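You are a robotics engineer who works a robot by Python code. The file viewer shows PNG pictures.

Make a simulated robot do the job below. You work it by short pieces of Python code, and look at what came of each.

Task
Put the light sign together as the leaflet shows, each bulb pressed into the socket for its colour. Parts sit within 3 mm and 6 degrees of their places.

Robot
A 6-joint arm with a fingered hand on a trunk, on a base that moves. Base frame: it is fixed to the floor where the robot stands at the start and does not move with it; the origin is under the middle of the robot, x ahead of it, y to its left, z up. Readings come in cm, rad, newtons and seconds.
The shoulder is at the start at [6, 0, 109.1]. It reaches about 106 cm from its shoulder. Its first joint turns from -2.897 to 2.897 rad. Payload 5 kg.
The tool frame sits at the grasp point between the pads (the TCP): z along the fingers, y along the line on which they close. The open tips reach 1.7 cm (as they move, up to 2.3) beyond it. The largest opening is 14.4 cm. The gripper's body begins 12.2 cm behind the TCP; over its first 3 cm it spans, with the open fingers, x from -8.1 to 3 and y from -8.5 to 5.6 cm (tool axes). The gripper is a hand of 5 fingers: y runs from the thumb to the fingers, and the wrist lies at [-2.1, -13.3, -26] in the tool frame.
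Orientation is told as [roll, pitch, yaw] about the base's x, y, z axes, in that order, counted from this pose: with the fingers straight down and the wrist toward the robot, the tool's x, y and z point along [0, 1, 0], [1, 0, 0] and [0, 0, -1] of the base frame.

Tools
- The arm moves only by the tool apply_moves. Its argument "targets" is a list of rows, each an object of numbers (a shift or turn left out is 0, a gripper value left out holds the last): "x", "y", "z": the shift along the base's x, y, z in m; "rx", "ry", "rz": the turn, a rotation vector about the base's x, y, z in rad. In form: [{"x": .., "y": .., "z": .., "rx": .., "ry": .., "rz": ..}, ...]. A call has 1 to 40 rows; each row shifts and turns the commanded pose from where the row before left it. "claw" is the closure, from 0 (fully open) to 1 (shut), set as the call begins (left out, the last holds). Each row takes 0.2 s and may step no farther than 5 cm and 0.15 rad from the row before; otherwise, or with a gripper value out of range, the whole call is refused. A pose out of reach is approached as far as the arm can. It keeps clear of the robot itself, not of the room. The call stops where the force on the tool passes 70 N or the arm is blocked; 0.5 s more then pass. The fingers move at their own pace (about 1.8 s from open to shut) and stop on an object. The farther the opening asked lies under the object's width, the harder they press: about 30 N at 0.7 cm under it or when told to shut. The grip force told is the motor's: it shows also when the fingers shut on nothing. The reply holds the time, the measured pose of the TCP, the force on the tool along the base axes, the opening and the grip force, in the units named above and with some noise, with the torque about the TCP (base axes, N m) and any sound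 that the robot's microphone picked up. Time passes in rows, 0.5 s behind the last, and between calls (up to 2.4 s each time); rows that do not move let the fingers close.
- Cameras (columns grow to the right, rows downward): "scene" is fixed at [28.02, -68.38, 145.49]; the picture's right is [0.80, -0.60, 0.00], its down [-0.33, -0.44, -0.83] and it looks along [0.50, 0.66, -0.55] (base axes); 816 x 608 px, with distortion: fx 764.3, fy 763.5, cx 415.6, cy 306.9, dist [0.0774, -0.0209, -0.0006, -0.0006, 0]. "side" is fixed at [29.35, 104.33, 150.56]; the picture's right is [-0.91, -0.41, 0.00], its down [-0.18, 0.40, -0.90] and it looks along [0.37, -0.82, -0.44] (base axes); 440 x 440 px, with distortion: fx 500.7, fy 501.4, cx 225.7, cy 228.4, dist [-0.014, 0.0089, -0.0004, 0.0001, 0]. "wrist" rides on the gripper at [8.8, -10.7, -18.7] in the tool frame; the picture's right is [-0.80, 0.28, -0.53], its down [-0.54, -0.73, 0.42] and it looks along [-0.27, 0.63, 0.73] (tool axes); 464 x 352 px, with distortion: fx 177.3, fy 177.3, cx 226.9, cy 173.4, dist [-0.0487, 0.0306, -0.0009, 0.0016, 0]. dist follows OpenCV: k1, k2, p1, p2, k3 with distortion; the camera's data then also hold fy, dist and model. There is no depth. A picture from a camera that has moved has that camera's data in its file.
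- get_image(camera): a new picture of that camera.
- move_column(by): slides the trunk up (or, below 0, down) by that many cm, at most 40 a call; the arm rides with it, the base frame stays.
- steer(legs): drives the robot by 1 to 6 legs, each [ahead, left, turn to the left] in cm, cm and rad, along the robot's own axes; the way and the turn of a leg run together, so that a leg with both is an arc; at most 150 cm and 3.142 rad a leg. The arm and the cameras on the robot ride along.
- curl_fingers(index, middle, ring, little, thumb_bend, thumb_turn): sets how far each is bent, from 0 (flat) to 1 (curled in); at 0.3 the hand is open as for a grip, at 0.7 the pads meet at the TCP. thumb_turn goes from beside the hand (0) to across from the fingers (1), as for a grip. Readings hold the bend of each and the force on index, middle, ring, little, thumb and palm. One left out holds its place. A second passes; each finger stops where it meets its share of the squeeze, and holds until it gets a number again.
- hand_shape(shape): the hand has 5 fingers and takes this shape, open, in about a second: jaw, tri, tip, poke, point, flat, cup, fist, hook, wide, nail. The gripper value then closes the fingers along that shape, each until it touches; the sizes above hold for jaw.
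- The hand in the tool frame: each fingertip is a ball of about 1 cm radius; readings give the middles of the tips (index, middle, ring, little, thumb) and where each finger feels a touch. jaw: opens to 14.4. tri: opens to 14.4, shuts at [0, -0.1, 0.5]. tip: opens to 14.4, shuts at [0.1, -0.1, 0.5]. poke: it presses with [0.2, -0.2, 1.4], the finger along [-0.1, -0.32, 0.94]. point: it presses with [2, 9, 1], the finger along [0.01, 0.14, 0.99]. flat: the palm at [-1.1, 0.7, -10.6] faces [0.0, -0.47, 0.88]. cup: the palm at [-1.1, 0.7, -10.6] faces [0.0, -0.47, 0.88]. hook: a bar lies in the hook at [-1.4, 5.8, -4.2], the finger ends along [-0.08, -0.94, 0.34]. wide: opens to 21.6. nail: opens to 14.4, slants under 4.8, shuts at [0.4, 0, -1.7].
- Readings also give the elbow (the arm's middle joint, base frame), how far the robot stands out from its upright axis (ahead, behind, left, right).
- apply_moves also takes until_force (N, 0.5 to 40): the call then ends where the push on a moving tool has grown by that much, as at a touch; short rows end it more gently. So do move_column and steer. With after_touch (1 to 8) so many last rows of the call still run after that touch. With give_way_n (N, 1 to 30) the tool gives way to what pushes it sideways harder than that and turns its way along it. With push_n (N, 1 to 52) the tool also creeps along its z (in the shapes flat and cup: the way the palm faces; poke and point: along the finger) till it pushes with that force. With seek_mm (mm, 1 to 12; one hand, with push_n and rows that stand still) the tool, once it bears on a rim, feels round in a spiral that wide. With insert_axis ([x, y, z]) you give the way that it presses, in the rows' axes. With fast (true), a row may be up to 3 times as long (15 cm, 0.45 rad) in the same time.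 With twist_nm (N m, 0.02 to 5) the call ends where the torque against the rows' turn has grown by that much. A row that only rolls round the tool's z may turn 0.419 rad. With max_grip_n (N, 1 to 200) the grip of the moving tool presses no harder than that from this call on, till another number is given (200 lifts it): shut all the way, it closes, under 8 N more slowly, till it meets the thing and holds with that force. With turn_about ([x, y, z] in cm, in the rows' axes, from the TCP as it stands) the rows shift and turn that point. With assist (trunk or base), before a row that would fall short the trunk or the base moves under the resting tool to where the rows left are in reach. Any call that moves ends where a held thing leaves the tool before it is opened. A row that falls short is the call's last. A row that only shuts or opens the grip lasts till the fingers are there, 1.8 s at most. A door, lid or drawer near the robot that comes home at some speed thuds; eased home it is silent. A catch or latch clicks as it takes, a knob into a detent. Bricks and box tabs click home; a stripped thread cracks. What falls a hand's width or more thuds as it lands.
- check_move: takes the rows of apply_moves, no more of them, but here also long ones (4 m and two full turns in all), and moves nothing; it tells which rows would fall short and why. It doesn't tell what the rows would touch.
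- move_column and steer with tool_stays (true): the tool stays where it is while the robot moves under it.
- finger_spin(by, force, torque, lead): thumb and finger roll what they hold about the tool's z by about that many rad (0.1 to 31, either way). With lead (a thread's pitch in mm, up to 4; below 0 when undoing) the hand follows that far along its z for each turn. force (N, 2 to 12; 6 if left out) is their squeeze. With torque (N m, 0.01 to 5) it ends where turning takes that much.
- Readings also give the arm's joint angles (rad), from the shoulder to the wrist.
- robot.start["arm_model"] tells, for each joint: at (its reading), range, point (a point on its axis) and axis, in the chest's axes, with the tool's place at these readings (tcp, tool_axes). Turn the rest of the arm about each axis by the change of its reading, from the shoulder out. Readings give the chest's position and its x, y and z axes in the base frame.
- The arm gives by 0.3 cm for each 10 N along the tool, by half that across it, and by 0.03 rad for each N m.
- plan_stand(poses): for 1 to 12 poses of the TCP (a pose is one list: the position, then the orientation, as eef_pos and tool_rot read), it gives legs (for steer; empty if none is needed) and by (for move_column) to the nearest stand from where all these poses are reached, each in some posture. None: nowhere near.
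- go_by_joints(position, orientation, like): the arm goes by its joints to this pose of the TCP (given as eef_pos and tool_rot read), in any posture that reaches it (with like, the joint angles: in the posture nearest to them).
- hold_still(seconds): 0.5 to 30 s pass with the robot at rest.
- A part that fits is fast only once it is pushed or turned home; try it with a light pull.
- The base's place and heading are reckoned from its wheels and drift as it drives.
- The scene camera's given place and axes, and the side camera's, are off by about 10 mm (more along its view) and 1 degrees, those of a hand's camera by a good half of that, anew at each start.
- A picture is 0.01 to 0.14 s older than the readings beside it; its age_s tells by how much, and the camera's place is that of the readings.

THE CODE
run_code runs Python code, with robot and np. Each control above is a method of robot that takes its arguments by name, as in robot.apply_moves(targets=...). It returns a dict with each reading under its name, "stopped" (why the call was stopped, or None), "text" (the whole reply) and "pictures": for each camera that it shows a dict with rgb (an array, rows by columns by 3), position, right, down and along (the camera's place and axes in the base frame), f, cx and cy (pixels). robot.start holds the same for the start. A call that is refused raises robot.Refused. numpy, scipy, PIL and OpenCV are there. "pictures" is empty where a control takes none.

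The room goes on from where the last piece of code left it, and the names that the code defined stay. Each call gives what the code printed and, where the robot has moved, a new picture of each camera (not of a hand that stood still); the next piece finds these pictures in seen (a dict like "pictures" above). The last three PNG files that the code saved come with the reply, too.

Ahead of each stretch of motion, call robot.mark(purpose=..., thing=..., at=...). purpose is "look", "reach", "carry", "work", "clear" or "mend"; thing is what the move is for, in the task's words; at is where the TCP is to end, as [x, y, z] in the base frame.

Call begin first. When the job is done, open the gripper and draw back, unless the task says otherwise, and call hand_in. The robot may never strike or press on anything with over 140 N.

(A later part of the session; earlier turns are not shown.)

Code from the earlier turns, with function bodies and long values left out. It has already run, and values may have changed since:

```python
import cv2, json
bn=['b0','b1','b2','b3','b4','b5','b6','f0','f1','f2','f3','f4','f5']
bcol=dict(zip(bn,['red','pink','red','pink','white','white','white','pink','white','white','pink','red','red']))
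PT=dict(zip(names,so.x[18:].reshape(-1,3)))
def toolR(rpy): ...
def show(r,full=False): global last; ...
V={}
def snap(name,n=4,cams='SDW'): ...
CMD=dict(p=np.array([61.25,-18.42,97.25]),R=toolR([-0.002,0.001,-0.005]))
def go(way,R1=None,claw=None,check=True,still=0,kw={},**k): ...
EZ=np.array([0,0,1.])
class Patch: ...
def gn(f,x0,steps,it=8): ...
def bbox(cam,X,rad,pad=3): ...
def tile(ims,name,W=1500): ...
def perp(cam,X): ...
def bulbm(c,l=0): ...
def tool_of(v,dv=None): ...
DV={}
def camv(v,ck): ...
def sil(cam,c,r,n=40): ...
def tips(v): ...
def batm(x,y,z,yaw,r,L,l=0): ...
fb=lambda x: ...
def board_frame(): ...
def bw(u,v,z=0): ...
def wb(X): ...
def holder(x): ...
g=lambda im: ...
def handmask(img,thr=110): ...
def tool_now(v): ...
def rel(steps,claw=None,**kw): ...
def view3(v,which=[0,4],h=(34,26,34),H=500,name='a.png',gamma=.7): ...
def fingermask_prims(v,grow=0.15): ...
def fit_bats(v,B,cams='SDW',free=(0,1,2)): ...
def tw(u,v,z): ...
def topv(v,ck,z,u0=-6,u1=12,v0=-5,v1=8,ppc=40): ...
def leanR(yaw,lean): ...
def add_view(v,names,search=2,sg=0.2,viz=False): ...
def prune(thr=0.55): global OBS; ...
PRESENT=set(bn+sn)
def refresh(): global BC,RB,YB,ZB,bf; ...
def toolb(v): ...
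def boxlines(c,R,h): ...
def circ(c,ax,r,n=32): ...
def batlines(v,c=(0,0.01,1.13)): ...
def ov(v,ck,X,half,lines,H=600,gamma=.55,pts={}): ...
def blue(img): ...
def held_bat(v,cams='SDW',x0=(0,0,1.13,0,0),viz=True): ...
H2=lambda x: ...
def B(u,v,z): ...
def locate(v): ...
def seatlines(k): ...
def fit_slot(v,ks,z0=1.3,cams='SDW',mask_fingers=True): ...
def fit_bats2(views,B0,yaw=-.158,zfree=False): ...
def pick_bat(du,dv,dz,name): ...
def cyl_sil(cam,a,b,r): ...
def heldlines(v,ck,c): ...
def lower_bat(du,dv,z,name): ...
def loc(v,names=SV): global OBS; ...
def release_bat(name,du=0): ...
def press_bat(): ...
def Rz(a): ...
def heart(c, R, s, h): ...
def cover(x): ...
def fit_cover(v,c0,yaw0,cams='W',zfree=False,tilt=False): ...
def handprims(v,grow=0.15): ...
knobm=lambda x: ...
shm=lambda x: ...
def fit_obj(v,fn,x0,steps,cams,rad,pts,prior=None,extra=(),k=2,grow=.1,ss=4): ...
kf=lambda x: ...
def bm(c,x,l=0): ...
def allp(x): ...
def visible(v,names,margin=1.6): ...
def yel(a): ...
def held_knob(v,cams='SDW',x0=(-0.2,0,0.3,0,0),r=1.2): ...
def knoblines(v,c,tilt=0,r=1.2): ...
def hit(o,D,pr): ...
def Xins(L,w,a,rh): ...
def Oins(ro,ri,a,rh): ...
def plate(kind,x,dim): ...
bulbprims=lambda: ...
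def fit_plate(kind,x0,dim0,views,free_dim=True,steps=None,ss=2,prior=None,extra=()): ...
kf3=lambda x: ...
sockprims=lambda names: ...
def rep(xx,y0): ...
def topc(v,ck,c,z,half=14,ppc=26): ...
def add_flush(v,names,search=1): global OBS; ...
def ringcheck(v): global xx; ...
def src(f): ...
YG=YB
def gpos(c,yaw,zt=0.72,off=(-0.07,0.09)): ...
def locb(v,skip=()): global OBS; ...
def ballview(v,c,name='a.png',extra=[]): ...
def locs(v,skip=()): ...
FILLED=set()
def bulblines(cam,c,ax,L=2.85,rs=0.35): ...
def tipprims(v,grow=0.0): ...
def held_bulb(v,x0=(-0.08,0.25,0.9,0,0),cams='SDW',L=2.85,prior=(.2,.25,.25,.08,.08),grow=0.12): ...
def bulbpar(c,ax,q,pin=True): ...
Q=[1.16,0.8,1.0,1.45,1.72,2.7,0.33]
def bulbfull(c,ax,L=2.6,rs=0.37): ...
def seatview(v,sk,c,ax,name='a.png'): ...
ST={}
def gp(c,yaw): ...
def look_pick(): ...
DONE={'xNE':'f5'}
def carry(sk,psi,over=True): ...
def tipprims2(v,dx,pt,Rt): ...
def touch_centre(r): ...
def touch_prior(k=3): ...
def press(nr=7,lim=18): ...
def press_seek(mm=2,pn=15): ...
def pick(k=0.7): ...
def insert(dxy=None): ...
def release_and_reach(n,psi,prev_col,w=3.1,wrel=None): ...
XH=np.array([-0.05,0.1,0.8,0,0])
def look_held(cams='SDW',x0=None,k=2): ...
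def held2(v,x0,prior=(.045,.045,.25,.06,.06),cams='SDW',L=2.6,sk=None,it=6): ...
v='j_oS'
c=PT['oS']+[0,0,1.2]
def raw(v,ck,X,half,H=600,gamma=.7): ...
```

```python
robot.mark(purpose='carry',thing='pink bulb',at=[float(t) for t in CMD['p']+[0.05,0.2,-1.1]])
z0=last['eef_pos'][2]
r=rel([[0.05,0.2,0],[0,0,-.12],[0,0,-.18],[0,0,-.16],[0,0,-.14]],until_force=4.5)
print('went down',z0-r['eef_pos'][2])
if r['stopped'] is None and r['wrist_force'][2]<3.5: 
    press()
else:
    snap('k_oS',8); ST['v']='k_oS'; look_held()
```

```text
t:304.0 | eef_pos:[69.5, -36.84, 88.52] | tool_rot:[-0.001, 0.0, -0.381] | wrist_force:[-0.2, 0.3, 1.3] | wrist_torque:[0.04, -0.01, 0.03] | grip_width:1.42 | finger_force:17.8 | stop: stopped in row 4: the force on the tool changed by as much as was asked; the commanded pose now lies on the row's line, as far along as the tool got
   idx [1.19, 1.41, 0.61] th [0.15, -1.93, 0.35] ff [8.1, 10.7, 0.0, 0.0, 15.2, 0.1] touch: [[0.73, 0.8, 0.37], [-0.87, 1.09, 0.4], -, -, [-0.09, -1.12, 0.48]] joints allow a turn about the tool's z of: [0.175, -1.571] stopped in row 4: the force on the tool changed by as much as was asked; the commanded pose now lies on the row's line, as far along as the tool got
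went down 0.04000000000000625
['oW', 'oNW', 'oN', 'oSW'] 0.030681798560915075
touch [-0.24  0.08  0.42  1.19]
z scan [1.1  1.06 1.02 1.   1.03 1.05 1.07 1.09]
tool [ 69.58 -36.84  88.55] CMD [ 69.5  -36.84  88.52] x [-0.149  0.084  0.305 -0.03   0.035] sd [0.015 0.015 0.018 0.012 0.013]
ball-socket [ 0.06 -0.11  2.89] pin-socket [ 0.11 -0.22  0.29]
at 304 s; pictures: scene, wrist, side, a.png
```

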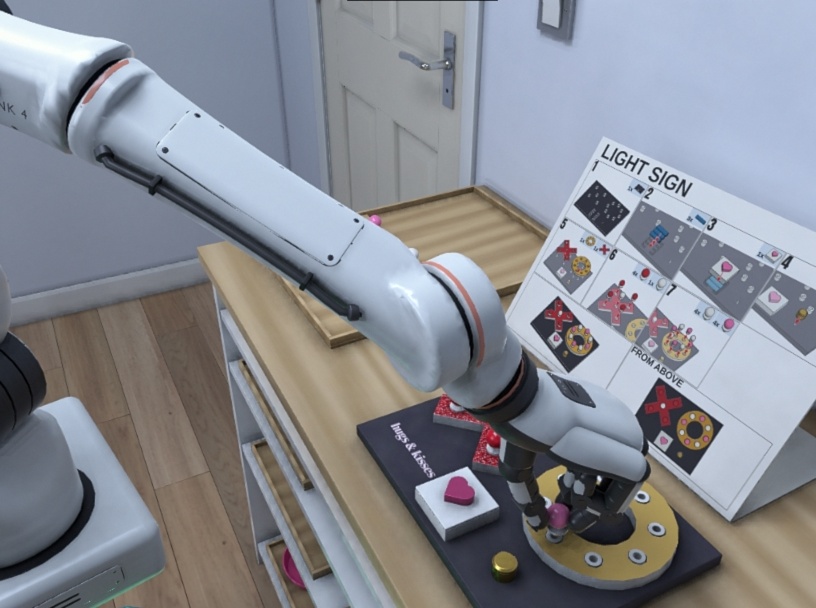

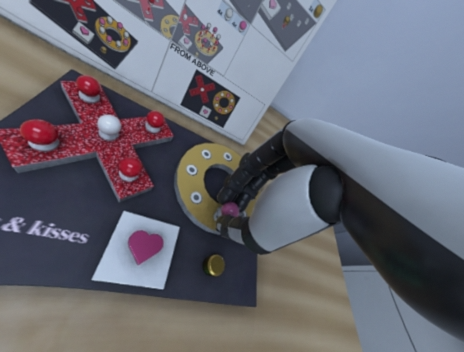

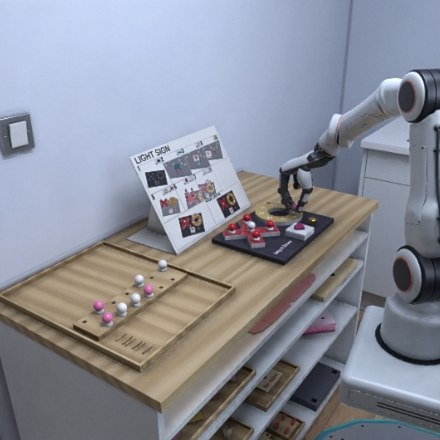

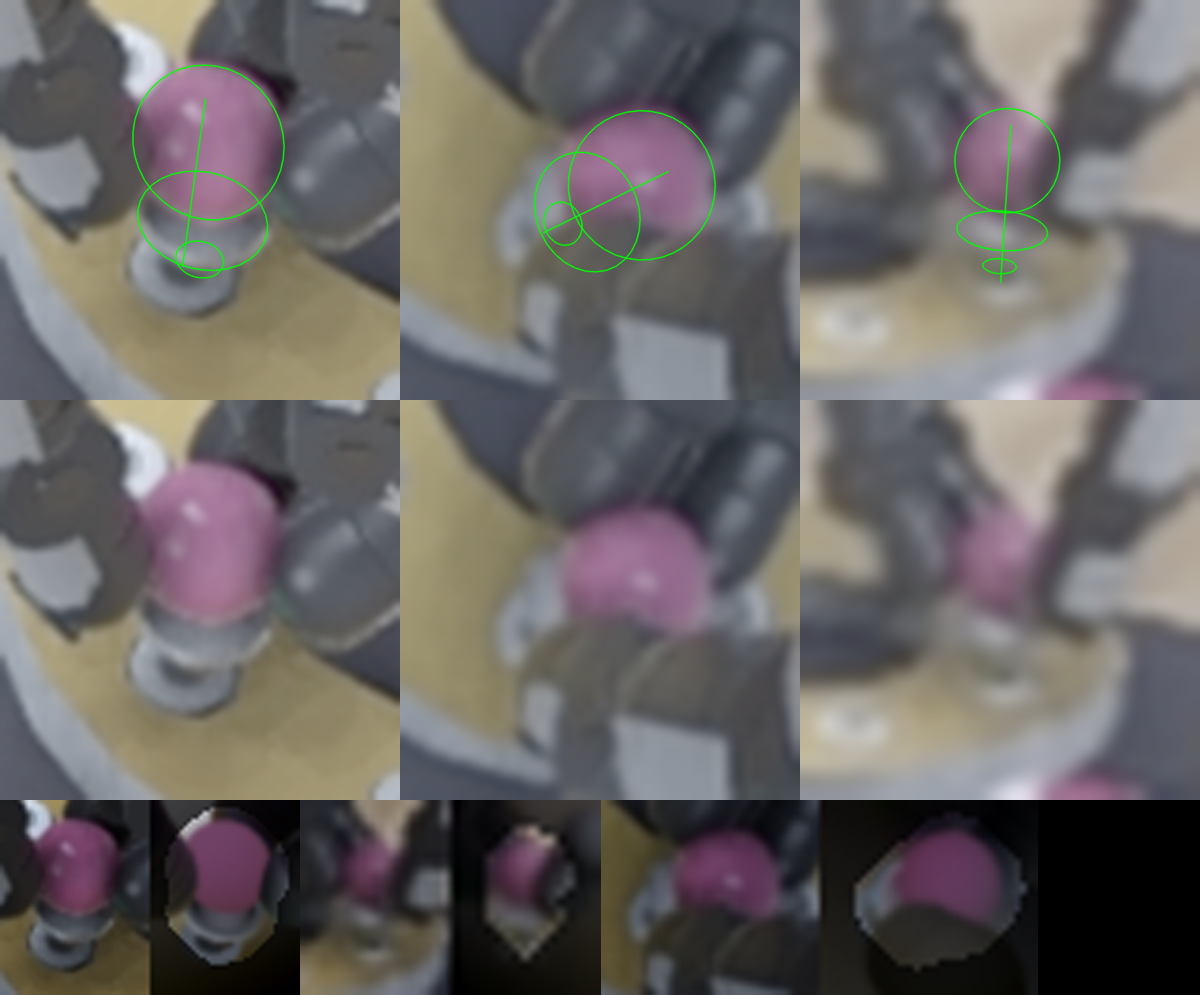

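```python
ps=[]
for v,ck,n in (('h_b3','S','xSE'),('h_b3','S','xNE'),('h_b3','S','xSW'),('h_b3','S','xC'),('k_oS','W','xSW'),('k_oS','W','xSE'),('k_oS','W','xC'),('k_oS','W','xNW')):
    cam=camv(v,ck); c=PT[n]+[0,0,1.72]; p=Patch(cam,V[v][ck]['rgb'],bbox(cam,[c,c-EZ*1.2],1.5),ss=4); p.m&=p.near(bulbpar(c,EZ,Q,False),2)
    a,b=perp(cam,c); ps.append((p,c,a,b))
q=np.array(Q); offs=np.zeros((len(ps),2))
for it in range(2):
    x,e,sd=gn(lambda x:np.concatenate([p.res(bulbpar(c+a*o[0]+b*o[1],EZ,np.r_[x,q[5:]],False)) for (p,c,a,b),o in zip(ps,offs)]),q[:5],[.03]*5,it=4); q[:5]=x
    for i,(p,c,a,b) in enumerate(ps):
        offs[i],e,sd=gn(lambda x:p.res(bulbpar(c+a*x[0]+b*x[1],EZ,q,False)),offs[i],[.2,.2],it=4)
    print(q.round(3),e)
print(offs.round(2))
tile([p.viz(bulbpar(c+a*o[0]+b*o[1],EZ,q,False),300) for (p,c,a,b),o in zip(ps,offs)],'a.png',1800)
c=PT['oS']+[0,0,1.4]; v='k_oS'
tile([raw(v,'S',c,22),raw(v,'W',c,18),raw(v,'D',c,10),raw('h_b3','S',PT['xSE']+[0,0,1.4],20),raw('k_oS','W',PT['xSW']+[0,0,1.4],30),raw('h_b3','D',PT['xSE']+[0,0,1.4],10)],'b.png',1800)
```

```text
[1.156 0.935 1.004 1.373 1.67  2.6   0.37 ] 9.391778904034148
[1.162 0.971 1.022 1.358 1.66  2.6   0.37 ] 9.440893202573484
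[[-0.14 -0.05]
 [ 0.08 -0.1 ]
 [ 0.14  0.35]
 [-0.07 -0.15]
 [ 0.58 -0.22]
 [ 0.24 -0.32]
 [ 0.54 -0.27]
 [ 0.39  0.05]]
at 304 s; pictures: a.png, b.png
```

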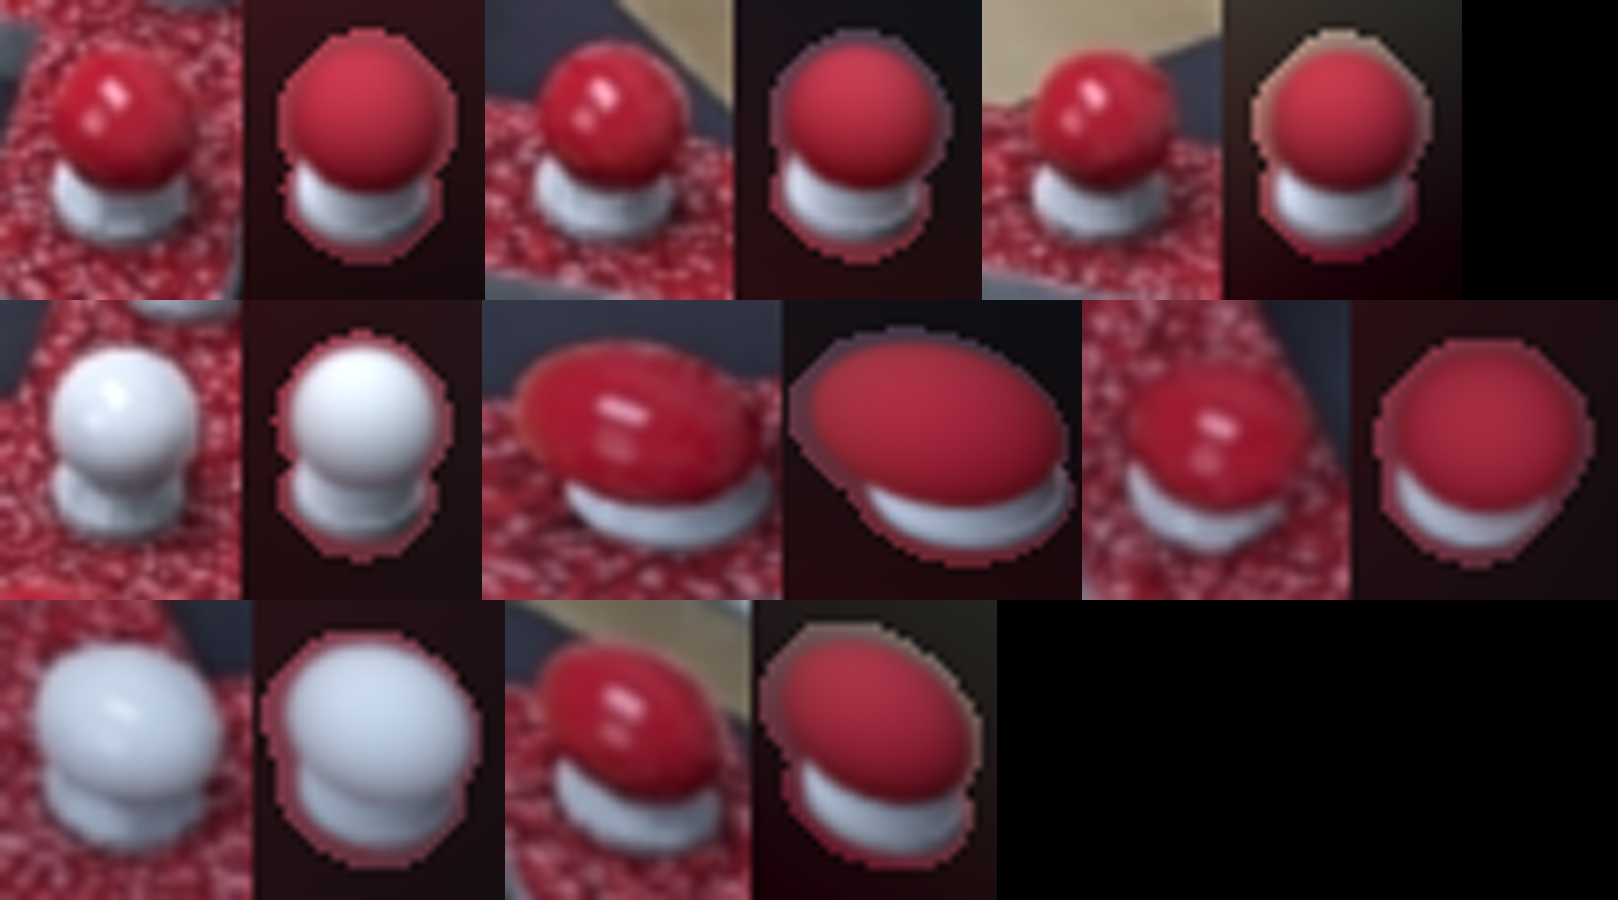

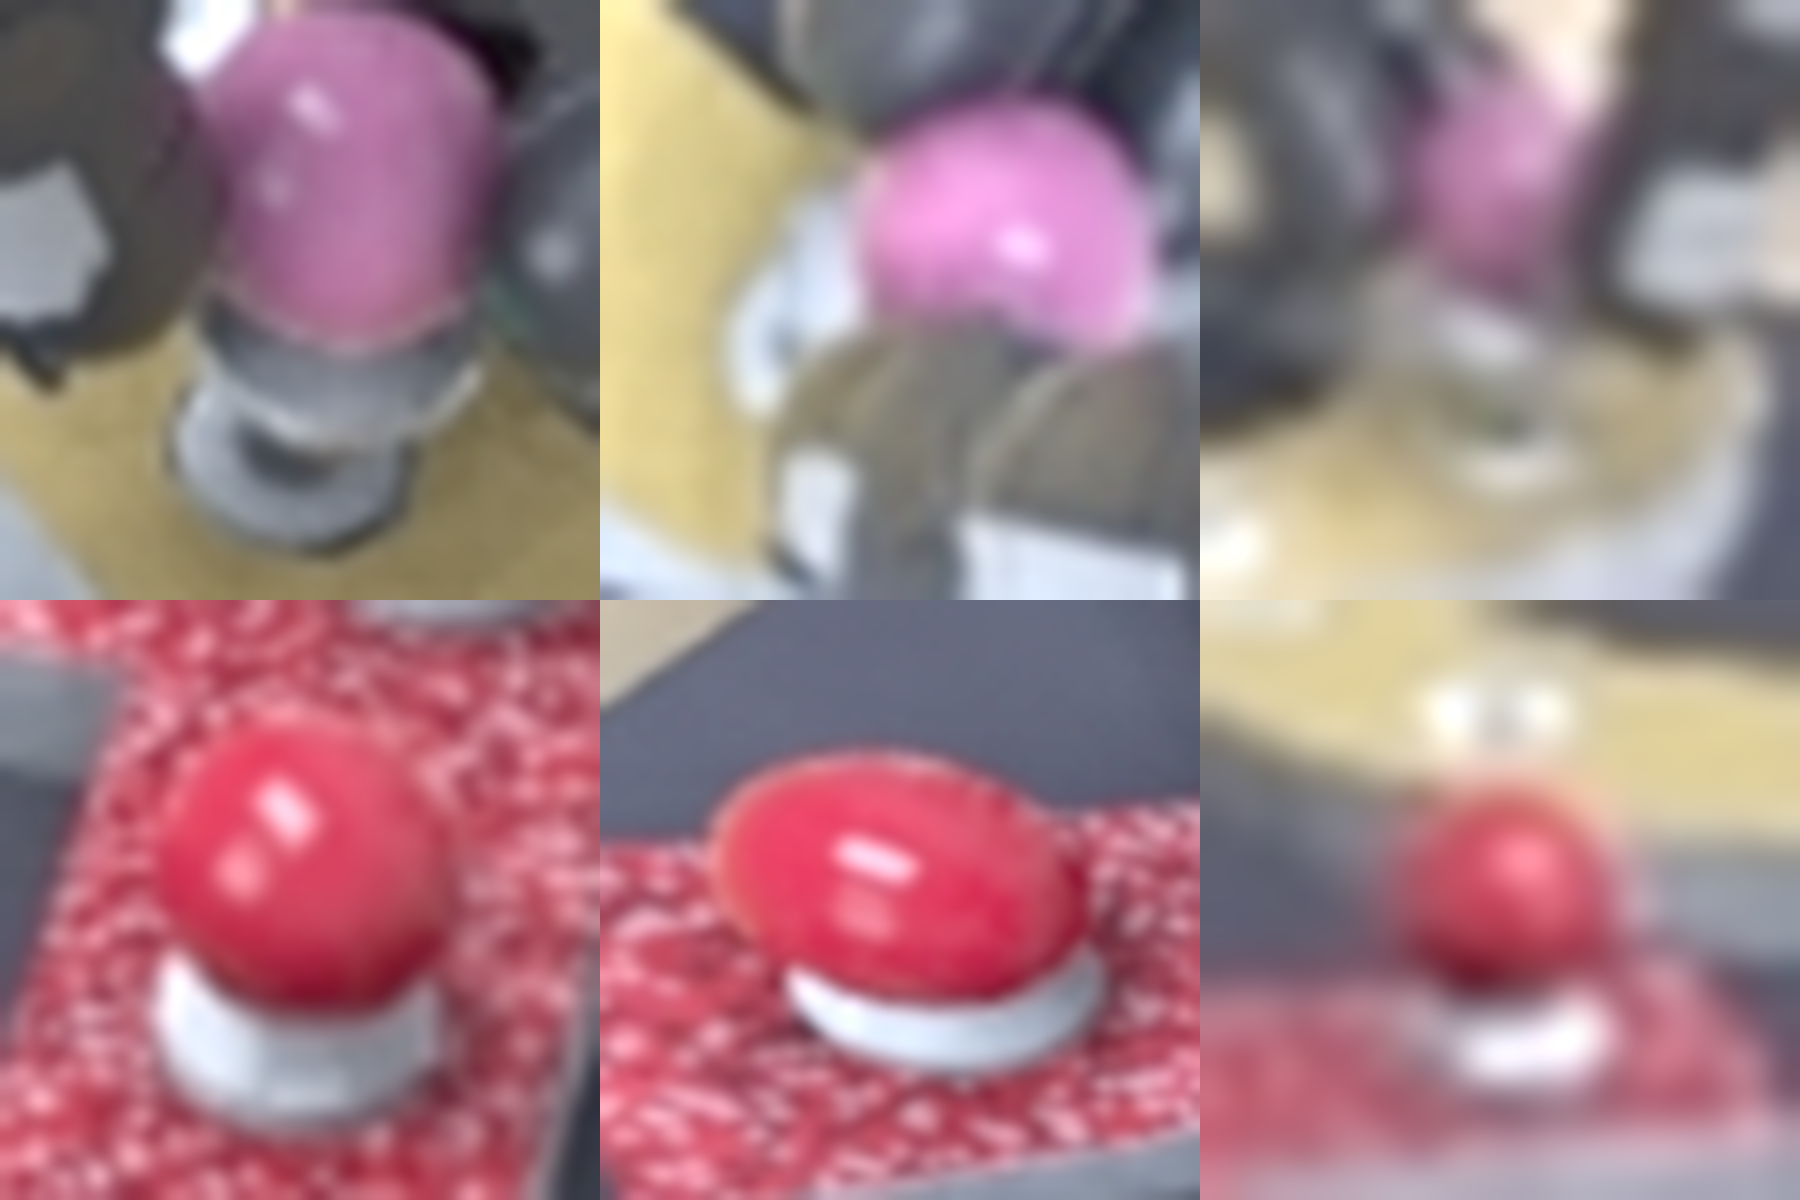

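```python
Q[:5]=[1.16,0.88,1.04,1.4,1.7]
robot.mark(purpose='mend',thing='pink bulb',at=[float(t) for t in CMD['p']+[-0.2,0.11,0]])
r=rel([[-0.06,0.03,0.1],[-0.14,0.08,0.0],[0,0,-0.12]])
ST['x']=np.array([-0.15,0.08,0.35,0,0])
press_seek(3,15); print(last['text'])
```

```text
t:304.8 | eef_pos:[69.33, -36.54, 88.62] | tool_rot:[-0.001, -0.001, -0.381] | wrist_force:[0.4, 0.9, 1.9] | wrist_torque:[0.0, 0.0, 0.0] | grip_width:1.41 | finger_force:17.7 | stop: None
   idx [1.19, 1.41, 0.61] th [0.15, -1.93, 0.35] ff [8.2, 10.9, 0.0, 0.0, 15.1, 0.0] touch: [[0.66, 0.9, 0.42], [-0.85, 1.11, 0.4], -, -, [-0.08, -1.17, 0.51]] joints allow a turn about the tool's z of: [0.175, -1.571]
t:309.5 | eef_pos:[69.34, -36.88, 87.9] | tool_rot:[0.008, 0.024, -0.38] | wrist_force:[-0.7, 0.5, 3.4] | wrist_torque:[0.04, 0.06, 0.01] | grip_width:1.42 | finger_force:23.9 | stop: stopped in row 2: it sank and bears again, or is held from two sides; the commanded pose is now the measured one
   idx [1.15, 1.24, 0.53] th [0.03, -1.87, 0.38] ff [11.7, 15.3, 0.0, 0.1, 22.1, 0.0] mean force: [-0.72, 0.55, 5.76] touch: [[0.65, 0.93, 0.43], [-0.88, 1.08, 0.34], -, -, [-0.12, -1.11, 0.44]] joints allow a turn about the tool's z of: [0.175, -1.571] the tool went since the first touch: [-0.04, -0.17, -0.62] stopped in row 2: it sank and bears again, or is held from two sides; the commanded pose is now the measured one
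TCP over socket 2.51 ball (touch) [-0.24 -0.18  2.22]
no snap
t: 309.5
eef_pos: [69.34, -36.88, 87.9]
tool_rot: [0.008, 0.024, -0.38]
wrist_force: [-0.7, 0.5, 3.4]
mean force: [-0.72, 0.55, 5.76]
wrist_torque: [0.04, 0.06, 0.01]
grip_width: 1.42
finger_force: 23.9
shape: tri
bend: [0.69, 0.67, 1.0, 1.0, 0.65, 1.0]
finger forces: [11.7, 15.3, 0.0, 0.1, 22.1, 0.0]
fingertips: [[1.15, 1.24, 0.53], [-1.18, 1.52, 0.46], [-3.61, -0.58, -9.25], [-5.25, -0.77, -10.04], [0.03, -1.87, 0.38]]
touch: [[0.65, 0.93, 0.43], [-0.88, 1.08, 0.34], -, -, [-0.12, -1.11, 0.44]]
joint angles: [0.937, 0.195, 0.0, 1.89, 0.415, 0.695, -1.155]
elbow: [34.49, -3.62, 131.24]
joints allow a turn about the tool's z of: [0.175, -1.571]
the tool went since the first touch: [-0.04, -0.17, -0.62]
trunk travel left (down, up): [-38.1, 20.9]
robot x, y, heading: [21.98, 5.0, -0.004]
stands out: [54.2, 31.9, 31.9, 51.1]
chest position: [22.05, 4.89, 97.09]
chest axes: [[1.0, -0.0042, -0.0003], [0.0042, 1.0, 0.0005], [0.0003, -0.0005, 1.0]]
stopped in row 2: it sank and bears again, or is held from two sides; the commanded pose is now the measured one
at 309 s; pictures: scene, wrist, side, a.png
```

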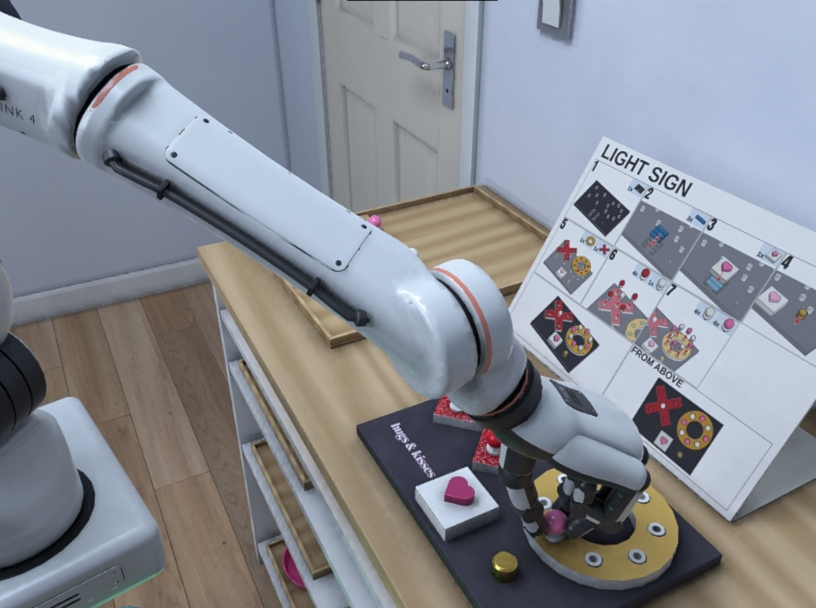

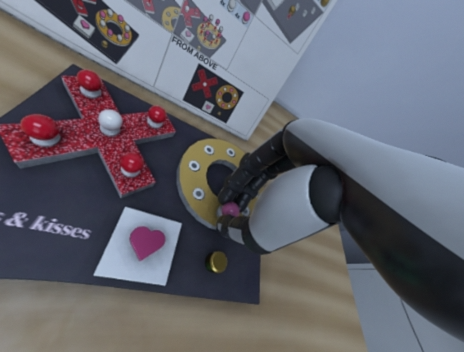

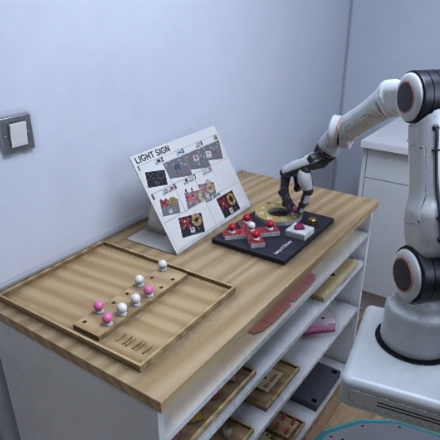

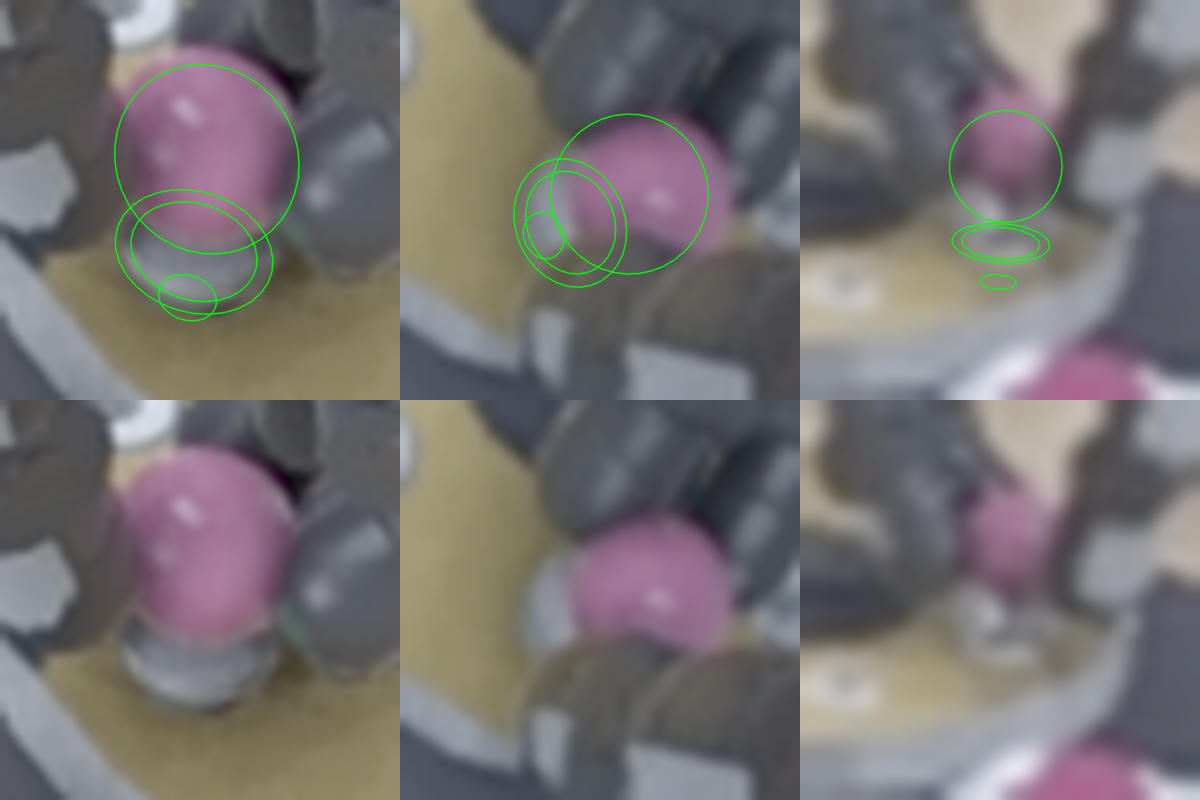

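```python
v='p_oS'; ST['v']=v; tc=touch_prior(1); print(tc)
x,sd,(c,ax),ims=held2(v,[tc[0],tc[1],0.3,0.05,0.08],prior=(.06,.06,.2,.1,.1),L=2.0)
print(x.round(3),sd.round(3),'ball',(c-PT['oS']).round(2),'ax',ax.round(3),'at socket top',(c-ax*(c[2]-PT['oS'][2])-PT['oS']).round(2))
tile([ov(v,ck,c-ax*1.0,h,bulblines(camv(v,ck),c,ax,2.6,.37)+[np.array([PT['oS'],PT['oS']+EZ*3.8])],H=400) for ck,h in (('S',28),('W',24),('D',14))]+[cv2.resize(i,None,fx=.75,fy=.75) for i in ims],'a.png',1250)
```

```text
[-0.205  0.087  0.403  1.2  ]
z scan [1.09 1.07 1.03 1.   1.02 1.08 1.13 1.18]
[-0.072  0.078  0.31  -0.007  0.126] [0.013 0.015 0.016 0.015 0.016] ball [-0.2  -0.05  2.19] ax [-0.094  0.036  0.995] at socket top [ 0.   -0.13  0.01]
at 309 s; pictures: a.png
```

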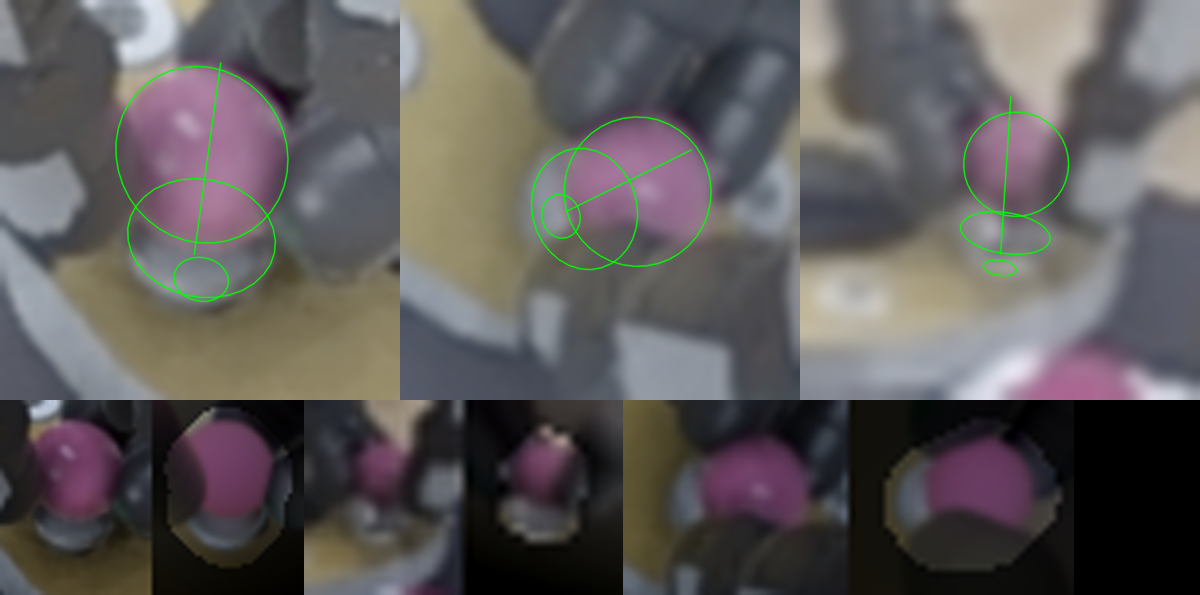

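```python
robot.mark(purpose='work',thing='pink bulb',at=[float(t) for t in CMD['p']+[0.22,0.08,-0.5]])
r=rel([[0.11,0.04,-0.05,0,0.025,0],[0.11,0.04,-0.1,0,0.025,0]]+[[0,0,-.2]]*5,until_force=19,max_grip_n=26,claw=1)
def after_press(r):
    sk,n=ST['sk'],ST['n']
    v='p_'+sk; snap(v,6); locs(v,[sk]); p,R,_=tool_now(v); tc=touch_centre(r)
    print('TCP over socket',round(p[2]-PT[sk][2],2),'ball (touch)',None if tc is None else (p+R@np.r_[tc[:2],tc[2]*1.7-.37]-PT[sk]).round(2))
    seatview(v,sk,PT[sk]+[0,0,1.72],EZ)
    ok='heard: snap' in r['text']
    if ok: FILLED.add(sk); DONE[sk]=n
    print('SNAP' if ok else 'no snap'); return ok
after_press(r)
```

```text
t:311.1 | eef_pos:[69.44, -36.83, 87.46] | tool_rot:[-0.008, 0.069, -0.386] | wrist_force:[-3.6, 4.9, 16.2] | wrist_torque:[0.02, 0.16, 0.02] | grip_width:1.42 | finger_force:26.0 | stop: None
   idx [1.15, 1.24, 0.53] th [0.03, -1.87, 0.38] ff [11.2, 12.6, 0.0, 0.0, 28.9, 0.1] touch: [[0.69, 0.84, 0.36], [-0.83, 0.94, 0.29], -, -, [-0.16, -1.17, 0.46]] joints allow a turn about the tool's z of: [0.175, -1.571] heard: snap
TCP over socket 2.05 ball (touch) [-0.14 -0.    1.79]
SNAP
at 311 s; pictures: scene, wrist, side, a.png
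```

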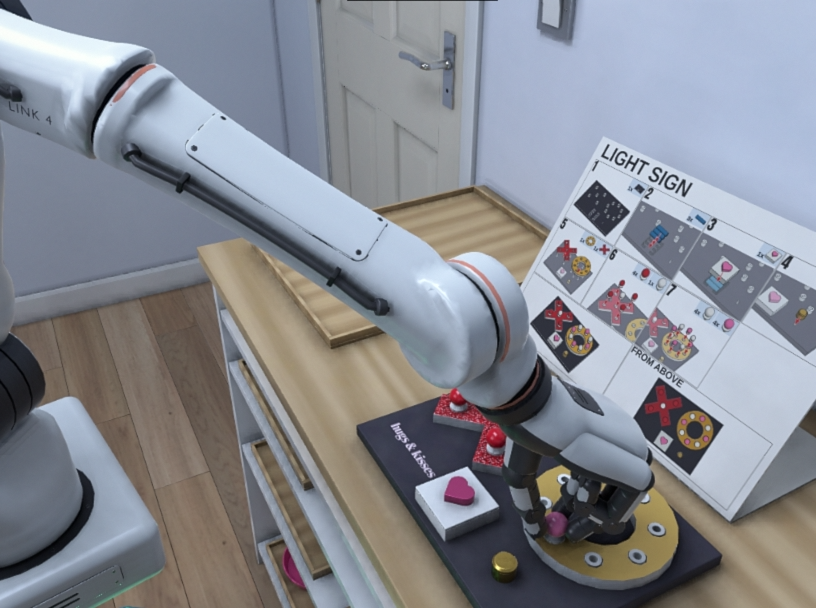

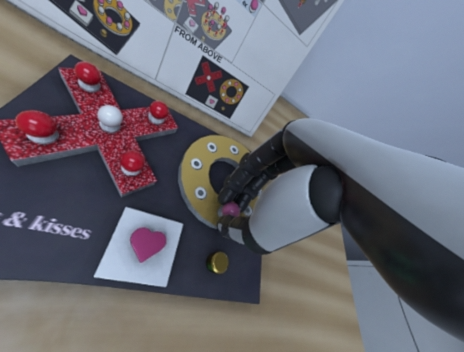

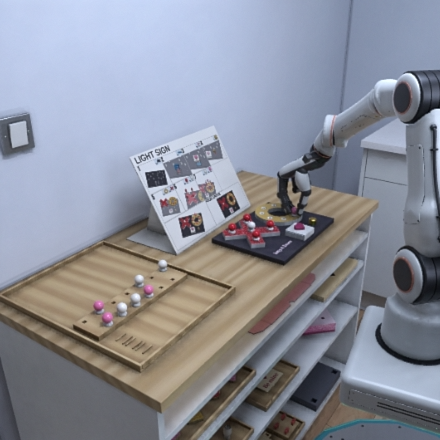

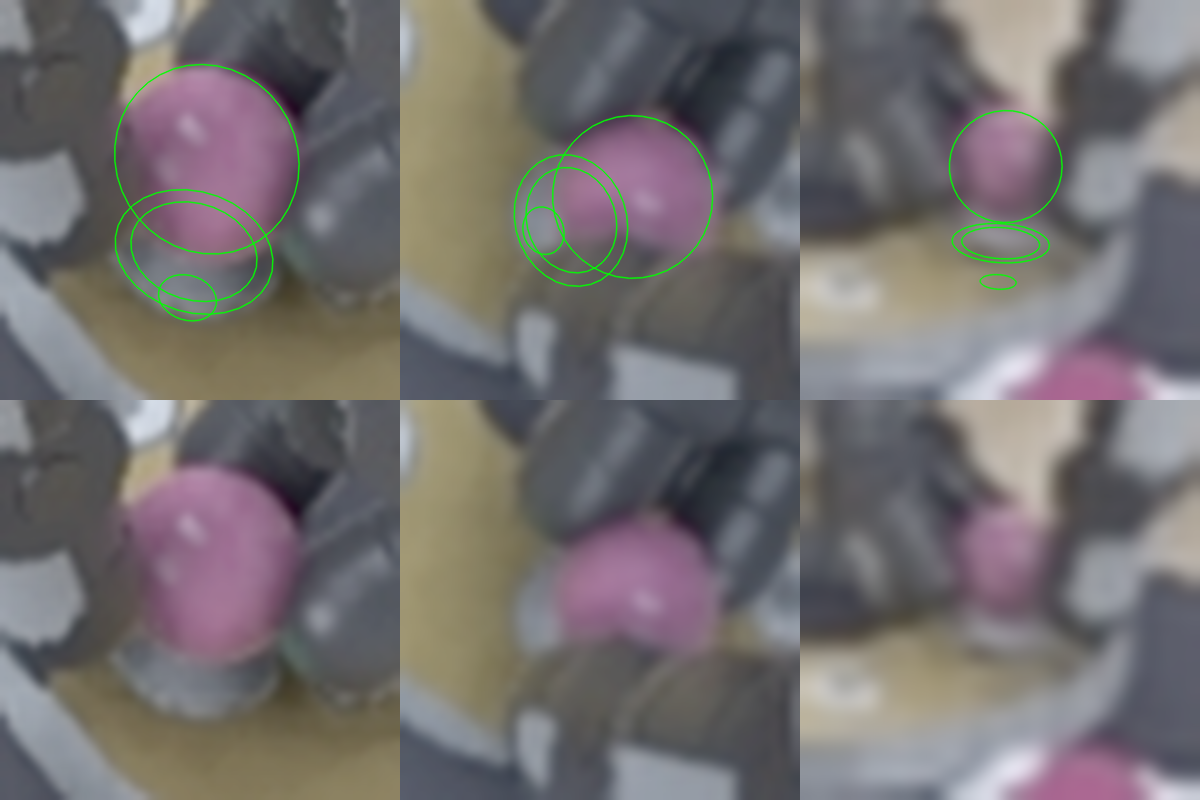

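```python
ZT_=0.84
release_and_reach('b4',0,'pink')
```

```text
t:312.4 | eef_pos:[69.42, -36.83, 90.67] | tool_rot:[-0.009, 0.071, -0.384] | wrist_force:[0.5, -0.1, 0.1] | wrist_torque:[0.05, -0.02, -0.01] | grip_width:3.02 | finger_force:0.1 | stop: None
   idx [1.14, 2.47, 0.53] th [0.0, -2.75, 0.37] ff [0.0, 0.0, 0.0, 0.0, 0.0, 0.0] joints allow a turn about the tool's z of: [2.793, -1.571]
t:316.5 | eef_pos:[92.35, 16.61, 88.34] | tool_rot:[0.002, -0.001, -0.171] | wrist_force:[0.3, -0.3, -0.1] | wrist_torque:[0.01, 0.0, 0.0] | grip_width:3.15 | finger_force:0.0 | stop: None
   idx [1.14, 2.47, 0.53] th [0.0, -2.75, 0.37] ff [0.1, 0.0, 0.0, 0.0, 0.0, 0.0] joints allow a turn about the tool's z of: [1.92, -0.175]
(['b1', 'f0', 'f1', 'f2', 'f3'], np.float64(0.49623679194713965))
bulb [92.6  16.59 85.71] vs map [-0.03 -0.04 -0.  ] sd [0.02  0.019] tool [92.32 16.59 88.33] [ 0.007  0.001 -0.18 ] move [ 0.1   0.11 -1.78]
at 317 s; pictures: scene, wrist, side, a.png
```

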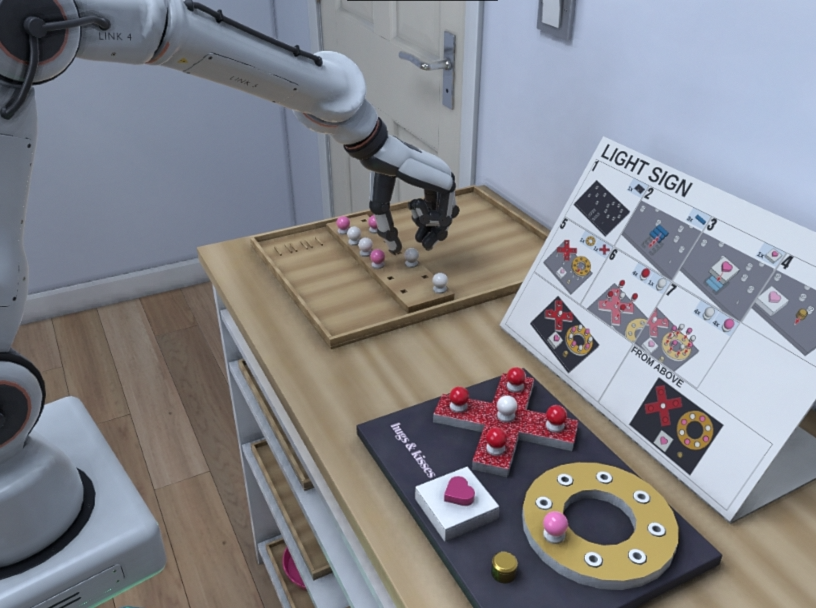

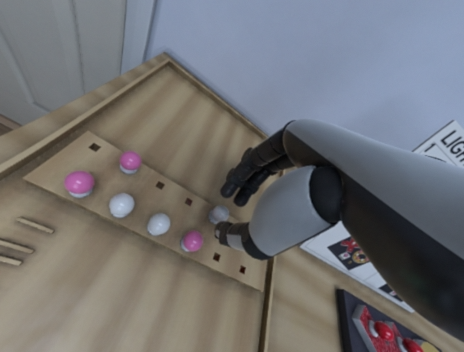

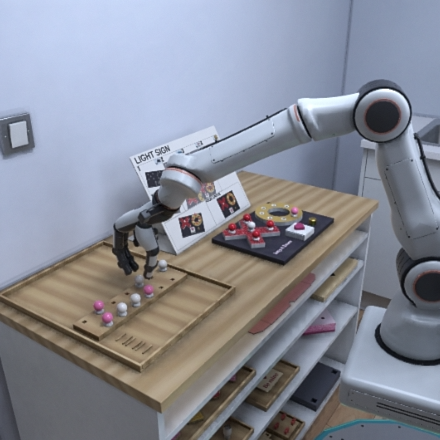

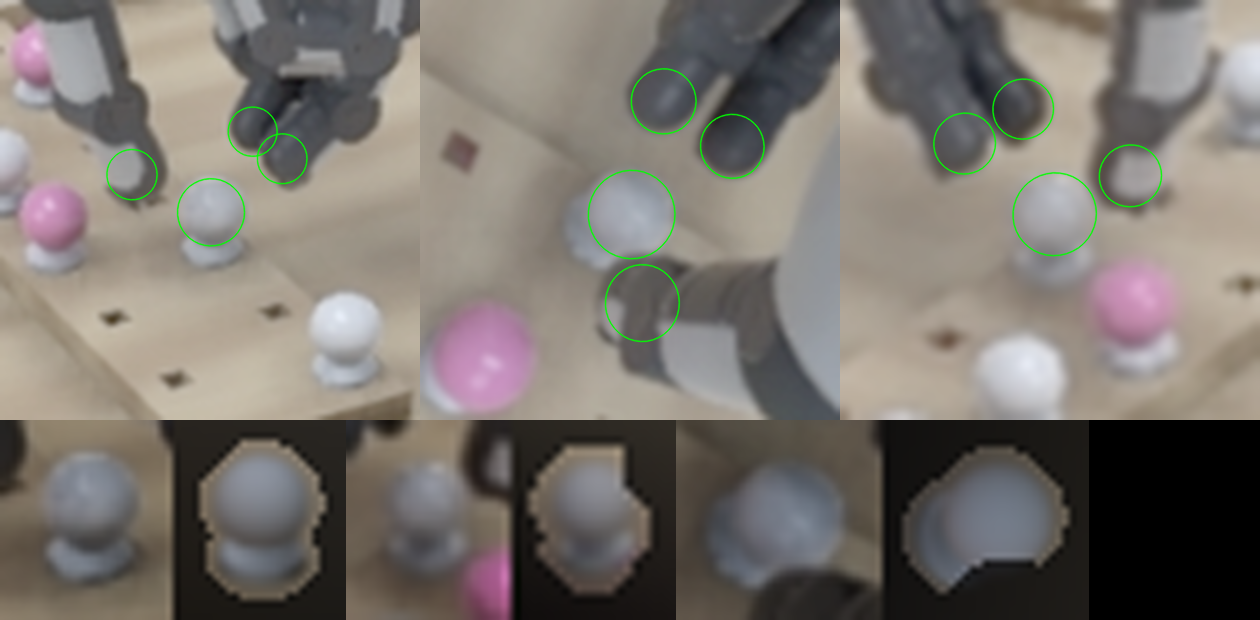

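```python
LB=2.7
def bulbfull(c,ax,L=2.7,rs=0.35): return bulbpar(c,ax,Q[:5]+[L,rs])
def held3(v,x0,prior,cams='SDW',sk=None,it=6,free_t=0.0,scan=True):
    """free_t: let the tool's place float (at the rack it is known less well)"""
    pt0,Rt=tool_of(v,DV.get(v)); x0=np.array(x0,float); L=LB
    def ca(x):
        c=pt0+Rt@np.array(x[:3]); ax=-Rt@np.array([x[3],x[4],1]); return c,ax/np.linalg.norm(ax)
    ex=[(9,('cyl',PT[sk]-EZ*0.01,PT[sk],0.8,0.4))] if sk else []
    oth=[pr for m in bn if m in PRESENT for pr in bulbm(PT[m])]+[pr for m in FILLED for pr in bulbm(PT[m]+[0,0,1.72])]
    def f(x,ck):
        c,ax=ca(x); d=x[17:20]*(ck!='W'); return bulbfull(c+d,ax,L=L)+tipprims2(v,x[5:17],pt0+d,Rt)+ex
    X0=np.r_[x0,np.zeros(15)]; pr=np.r_[prior,[.12,.12,.12,.08]*3,[max(free_t,.02)]*3]
    ps=[]; c,ax=ca(x0)
    for ck in cams:
        cam=camv(v,ck); p=Patch(cam,V[v][ck]['rgb'],bbox(cam,[c,c-ax*2.2],1.45),ss=3)
        own=p.near(bulbfull(c,ax,L=L),0)
        p.m&=p.near(bulbfull(c,ax,L=L),{'S':3,'D':1,'W':2}[ck])
        near=[q for q in oth if np.linalg.norm(cam.proj(q[1][1])[0]-cam.proj(c)[0])<60]
        if near:
            front=[q for q in near if np.linalg.norm(q[1][1]-cam.pos)<np.linalg.norm(c-cam.pos)]
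            p.m&=~(p.near(near,1)&~own)
            if front: p.m&=~p.near(front,1)
        if p.m.sum()>20: ps.append((p,ck))
    rs=lambda x:np.concatenate([p.res(f(x,ck))*{'S':1,'D':1.5,'W':1}[ck] for p,ck in ps]+[(x-X0)/pr*25])
    xs=X0
    if scan:
        g=[X0+np.r_[0,0,dz,np.zeros(17)] for dz in np.arange(-.2,.21,.1)]; xs=g[int(np.argmin([(rs(x)**2).sum() for x in g]))]
    x,e,sd=gn(rs,xs,[.03,.03,.03,.015,.015]+[.04]*12+[.03]*3,it=it)
    c,ax=ca(x)
    return x[:5],sd[:5],(c+x[17:20],ax),[p.viz(f(x,ck),200) for p,ck in ps]
def carry(sk,psi):
    n=ST['n']; yaw=YG+np.radians(psi); seat=gpos(PT[sk]+[0,0,1.72],yaw,XH[2],XH[:2]); hov=seat+[0,0,2.0]
    robot.mark(purpose='carry',thing=bcol[n]+' bulb',at=[float(t) for t in seat])
    r=rel([[0,0,.35],[0,0,.7],[0,0,1.1],[0,0,1.5]],until_force=8)
    if r['stopped']: return False
    PRESENT.discard(n); vl='l_'+n; snap(vl,8); tc=touch_prior(2)
    x,sd,(c,ax),ims=held3(vl,[tc[0],tc[1],tc[2]*1.7-.37,0,0],(.05,.05,.2,.08,.08),free_t=.1)
    print('after lift: touch',tc.round(2),'x',x.round(3),'sd',sd.round(3)); ST['xl']=x
    tile([ov(vl,ck,c-ax*1.0,h,bulblines(camv(vl,ck),c,ax,LB,.35),H=400) for ck,h in (('S',20),('W',22),('D',14))]+[raw(vl,ck,c-ax*1.0,h,400) for ck,h in (('S',20),('W',22),('D',14))]+ims,'b.png',1250)
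    R1=toolR([0,0,yaw]); tl_=np.clip(x[3:5],-.12,.12)
    seat=PT[sk]+[0,0,1.72]-R1@np.r_[x[:2]+0.6*LB*tl_,x[2]]; hov=seat+[0,0,2.0]
    p1=CMD['p']; d=hov-p1; d[2]=0; u=d/np.linalg.norm(d)
    mid=p1+d*((-2-p1[1])/d[1]); mid[0]=min(mid[0],83.0); mid[2]=94
    way=[p1+u*1.5+[0,0,1.4],mid,np.r_[(hov-u*3.5)[:2],93.2],np.r_[(hov-u*0.4)[:2],hov[2]+2.0],hov]
    go(way,R1,rspan=(0.08,0.85))
    v='h_'+sk; snap(v,8); ST.update(sk=sk,v=v,yaw=yaw)
    look_held(); return True
def look_held(cams='SDW',k=2,tp=.03):
    v,sk=ST['v'],ST['sk']; xl=ST['xl']
    o,e,ims=locs(v,[sk]); print(o,e)
    p,R,eu=tool_now(v); tc=touch_prior(k); print('touch',tc.round(2))
    x0=np.r_[0.5*(tc[:2]+xl[:2]),xl[2:]]
    x,sd,(c,ax),ims=held3(v,x0,(.05,.05,.08,tp,tp),cams=cams,sk=sk,free_t=.03 if o else .08,scan=False)
    ST.update(x=x,c=c,ax=ax,pin=c-ax*LB,pt=p)
    print('tool',p.round(2),'CMD',CMD['p'].round(2),'x',x.round(3),'sd',sd.round(3)); print('ball-socket',(c-PT[sk]).round(2),'pin-socket',(ST['pin']-PT[sk]).round(2))
    tile([ov(v,ck,c-ax*1.3,h,bulblines(camv(v,ck),c,ax,LB,.35)+[np.array([PT[sk],PT[sk]+EZ*3.8])],H=400) for ck,h in (('S',32),('W',24),('D',14))]+[ov(v,ck,c-ax*1.3,h,[],H=400) for ck,h in (('S',32),('W',24),('D',14))]+ims,'a.png',1250)
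def bulblines(cam,c,ax,L=2.7,rs=0.35):
    return [sil(cam,c,1.16),circ(c-ax*1.7,ax,1.05),circ(c-ax*L,ax,rs)]
ok=pick(0.45); print(ok)
if ok: carry('oSW',-12)
```

```text
t:317.9 | eef_pos:[92.47, 16.67, 86.4] | tool_rot:[0.002, 0.001, -0.171] | wrist_force:[-0.2, 0.4, -1.1] | wrist_torque:[0.0, 0.01, -0.03] | grip_width:3.15 | finger_force:0.2 | stop: None
   idx [1.14, 2.47, 0.53] th [0.0, -2.75, 0.37] ff [0.1, 0.0, 0.1, 0.1, 0.0, 0.0] joints allow a turn about the tool's z of: [1.92, -0.175]
t:319.4 | eef_pos:[92.48, 16.67, 86.41] | tool_rot:[0.002, -0.001, -0.171] | wrist_force:[0.2, 0.4, -0.1] | wrist_torque:[-0.01, 0.0, 0.0] | grip_width:1.66 | finger_force:13.6 | stop: None
   idx [1.16, 1.58, 0.49] th [-0.04, -1.75, 0.34] ff [5.8, 5.6, 0.0, 0.0, 9.8, 0.0] mean force: [-0.03, -0.22, 0.37] touch: [[0.7, 1.03, 0.68], [-0.68, 0.99, 0.64], -, -, [0.05, -0.94, 0.59]] joints allow a turn about the tool's z of: [1.92, -0.175]
True
t:321.4 | eef_pos:[92.55, 16.65, 90.05] | tool_rot:[0.002, -0.001, -0.171] | wrist_force:[-0.2, -0.3, 0.4] | wrist_torque:[0.02, -0.02, 0.03] | grip_width:1.41 | finger_force:18.5 | stop: None
   idx [1.14, 1.59, 0.64] th [0.0, -1.64, 0.45] ff [8.3, 8.3, 0.0, 0.1, 13.2, 0.0] touch: [[0.59, 1.08, 0.7], [-0.89, 1.09, 0.78], -, -, [-0.06, -0.89, 0.57]] joints allow a turn about the tool's z of: [1.92, -0.175]
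after lift: touch [-0.09  0.21  0.67  1.12] x [-0.043  0.288  0.884 -0.029 -0.025] sd [0.017 0.02  0.022 0.015 0.014]
t:325.5 | eef_pos:[71.76, -32.87, 89.92] | tool_rot:[0.001, 0.001, -0.382] | wrist_force:[-0.3, 0.1, 0.6] | wrist_torque:[-0.01, -0.02, 0.0] | grip_width:1.41 | finger_force:17.9 | stop: None
   idx [1.21, 1.56, 0.47] th [0.0, -1.64, 0.45] ff [8.3, 8.2, 0.0, 0.1, 13.5, 0.0] touch: [[0.69, 1.07, 0.72], [-0.84, 0.99, 0.71], -, -, [0.01, -0.92, 0.61]] joints allow a turn about the tool's z of: [0.175, -1.745]
['oW'] 0.005113815903504262
touch [-0.07  0.21  0.68  1.13]
tool [ 71.72 -32.88  90.07] CMD [ 71.64 -33.1   89.96] x [-0.05   0.264  0.871 -0.029 -0.046] sd [0.018 0.019 0.023 0.013 0.012]
ball-socket [0.11 0.26 3.85] pin-socket [-0.04  0.23  1.15]
at 326 s; pictures: scene, wrist, side, b.png, a.png
```

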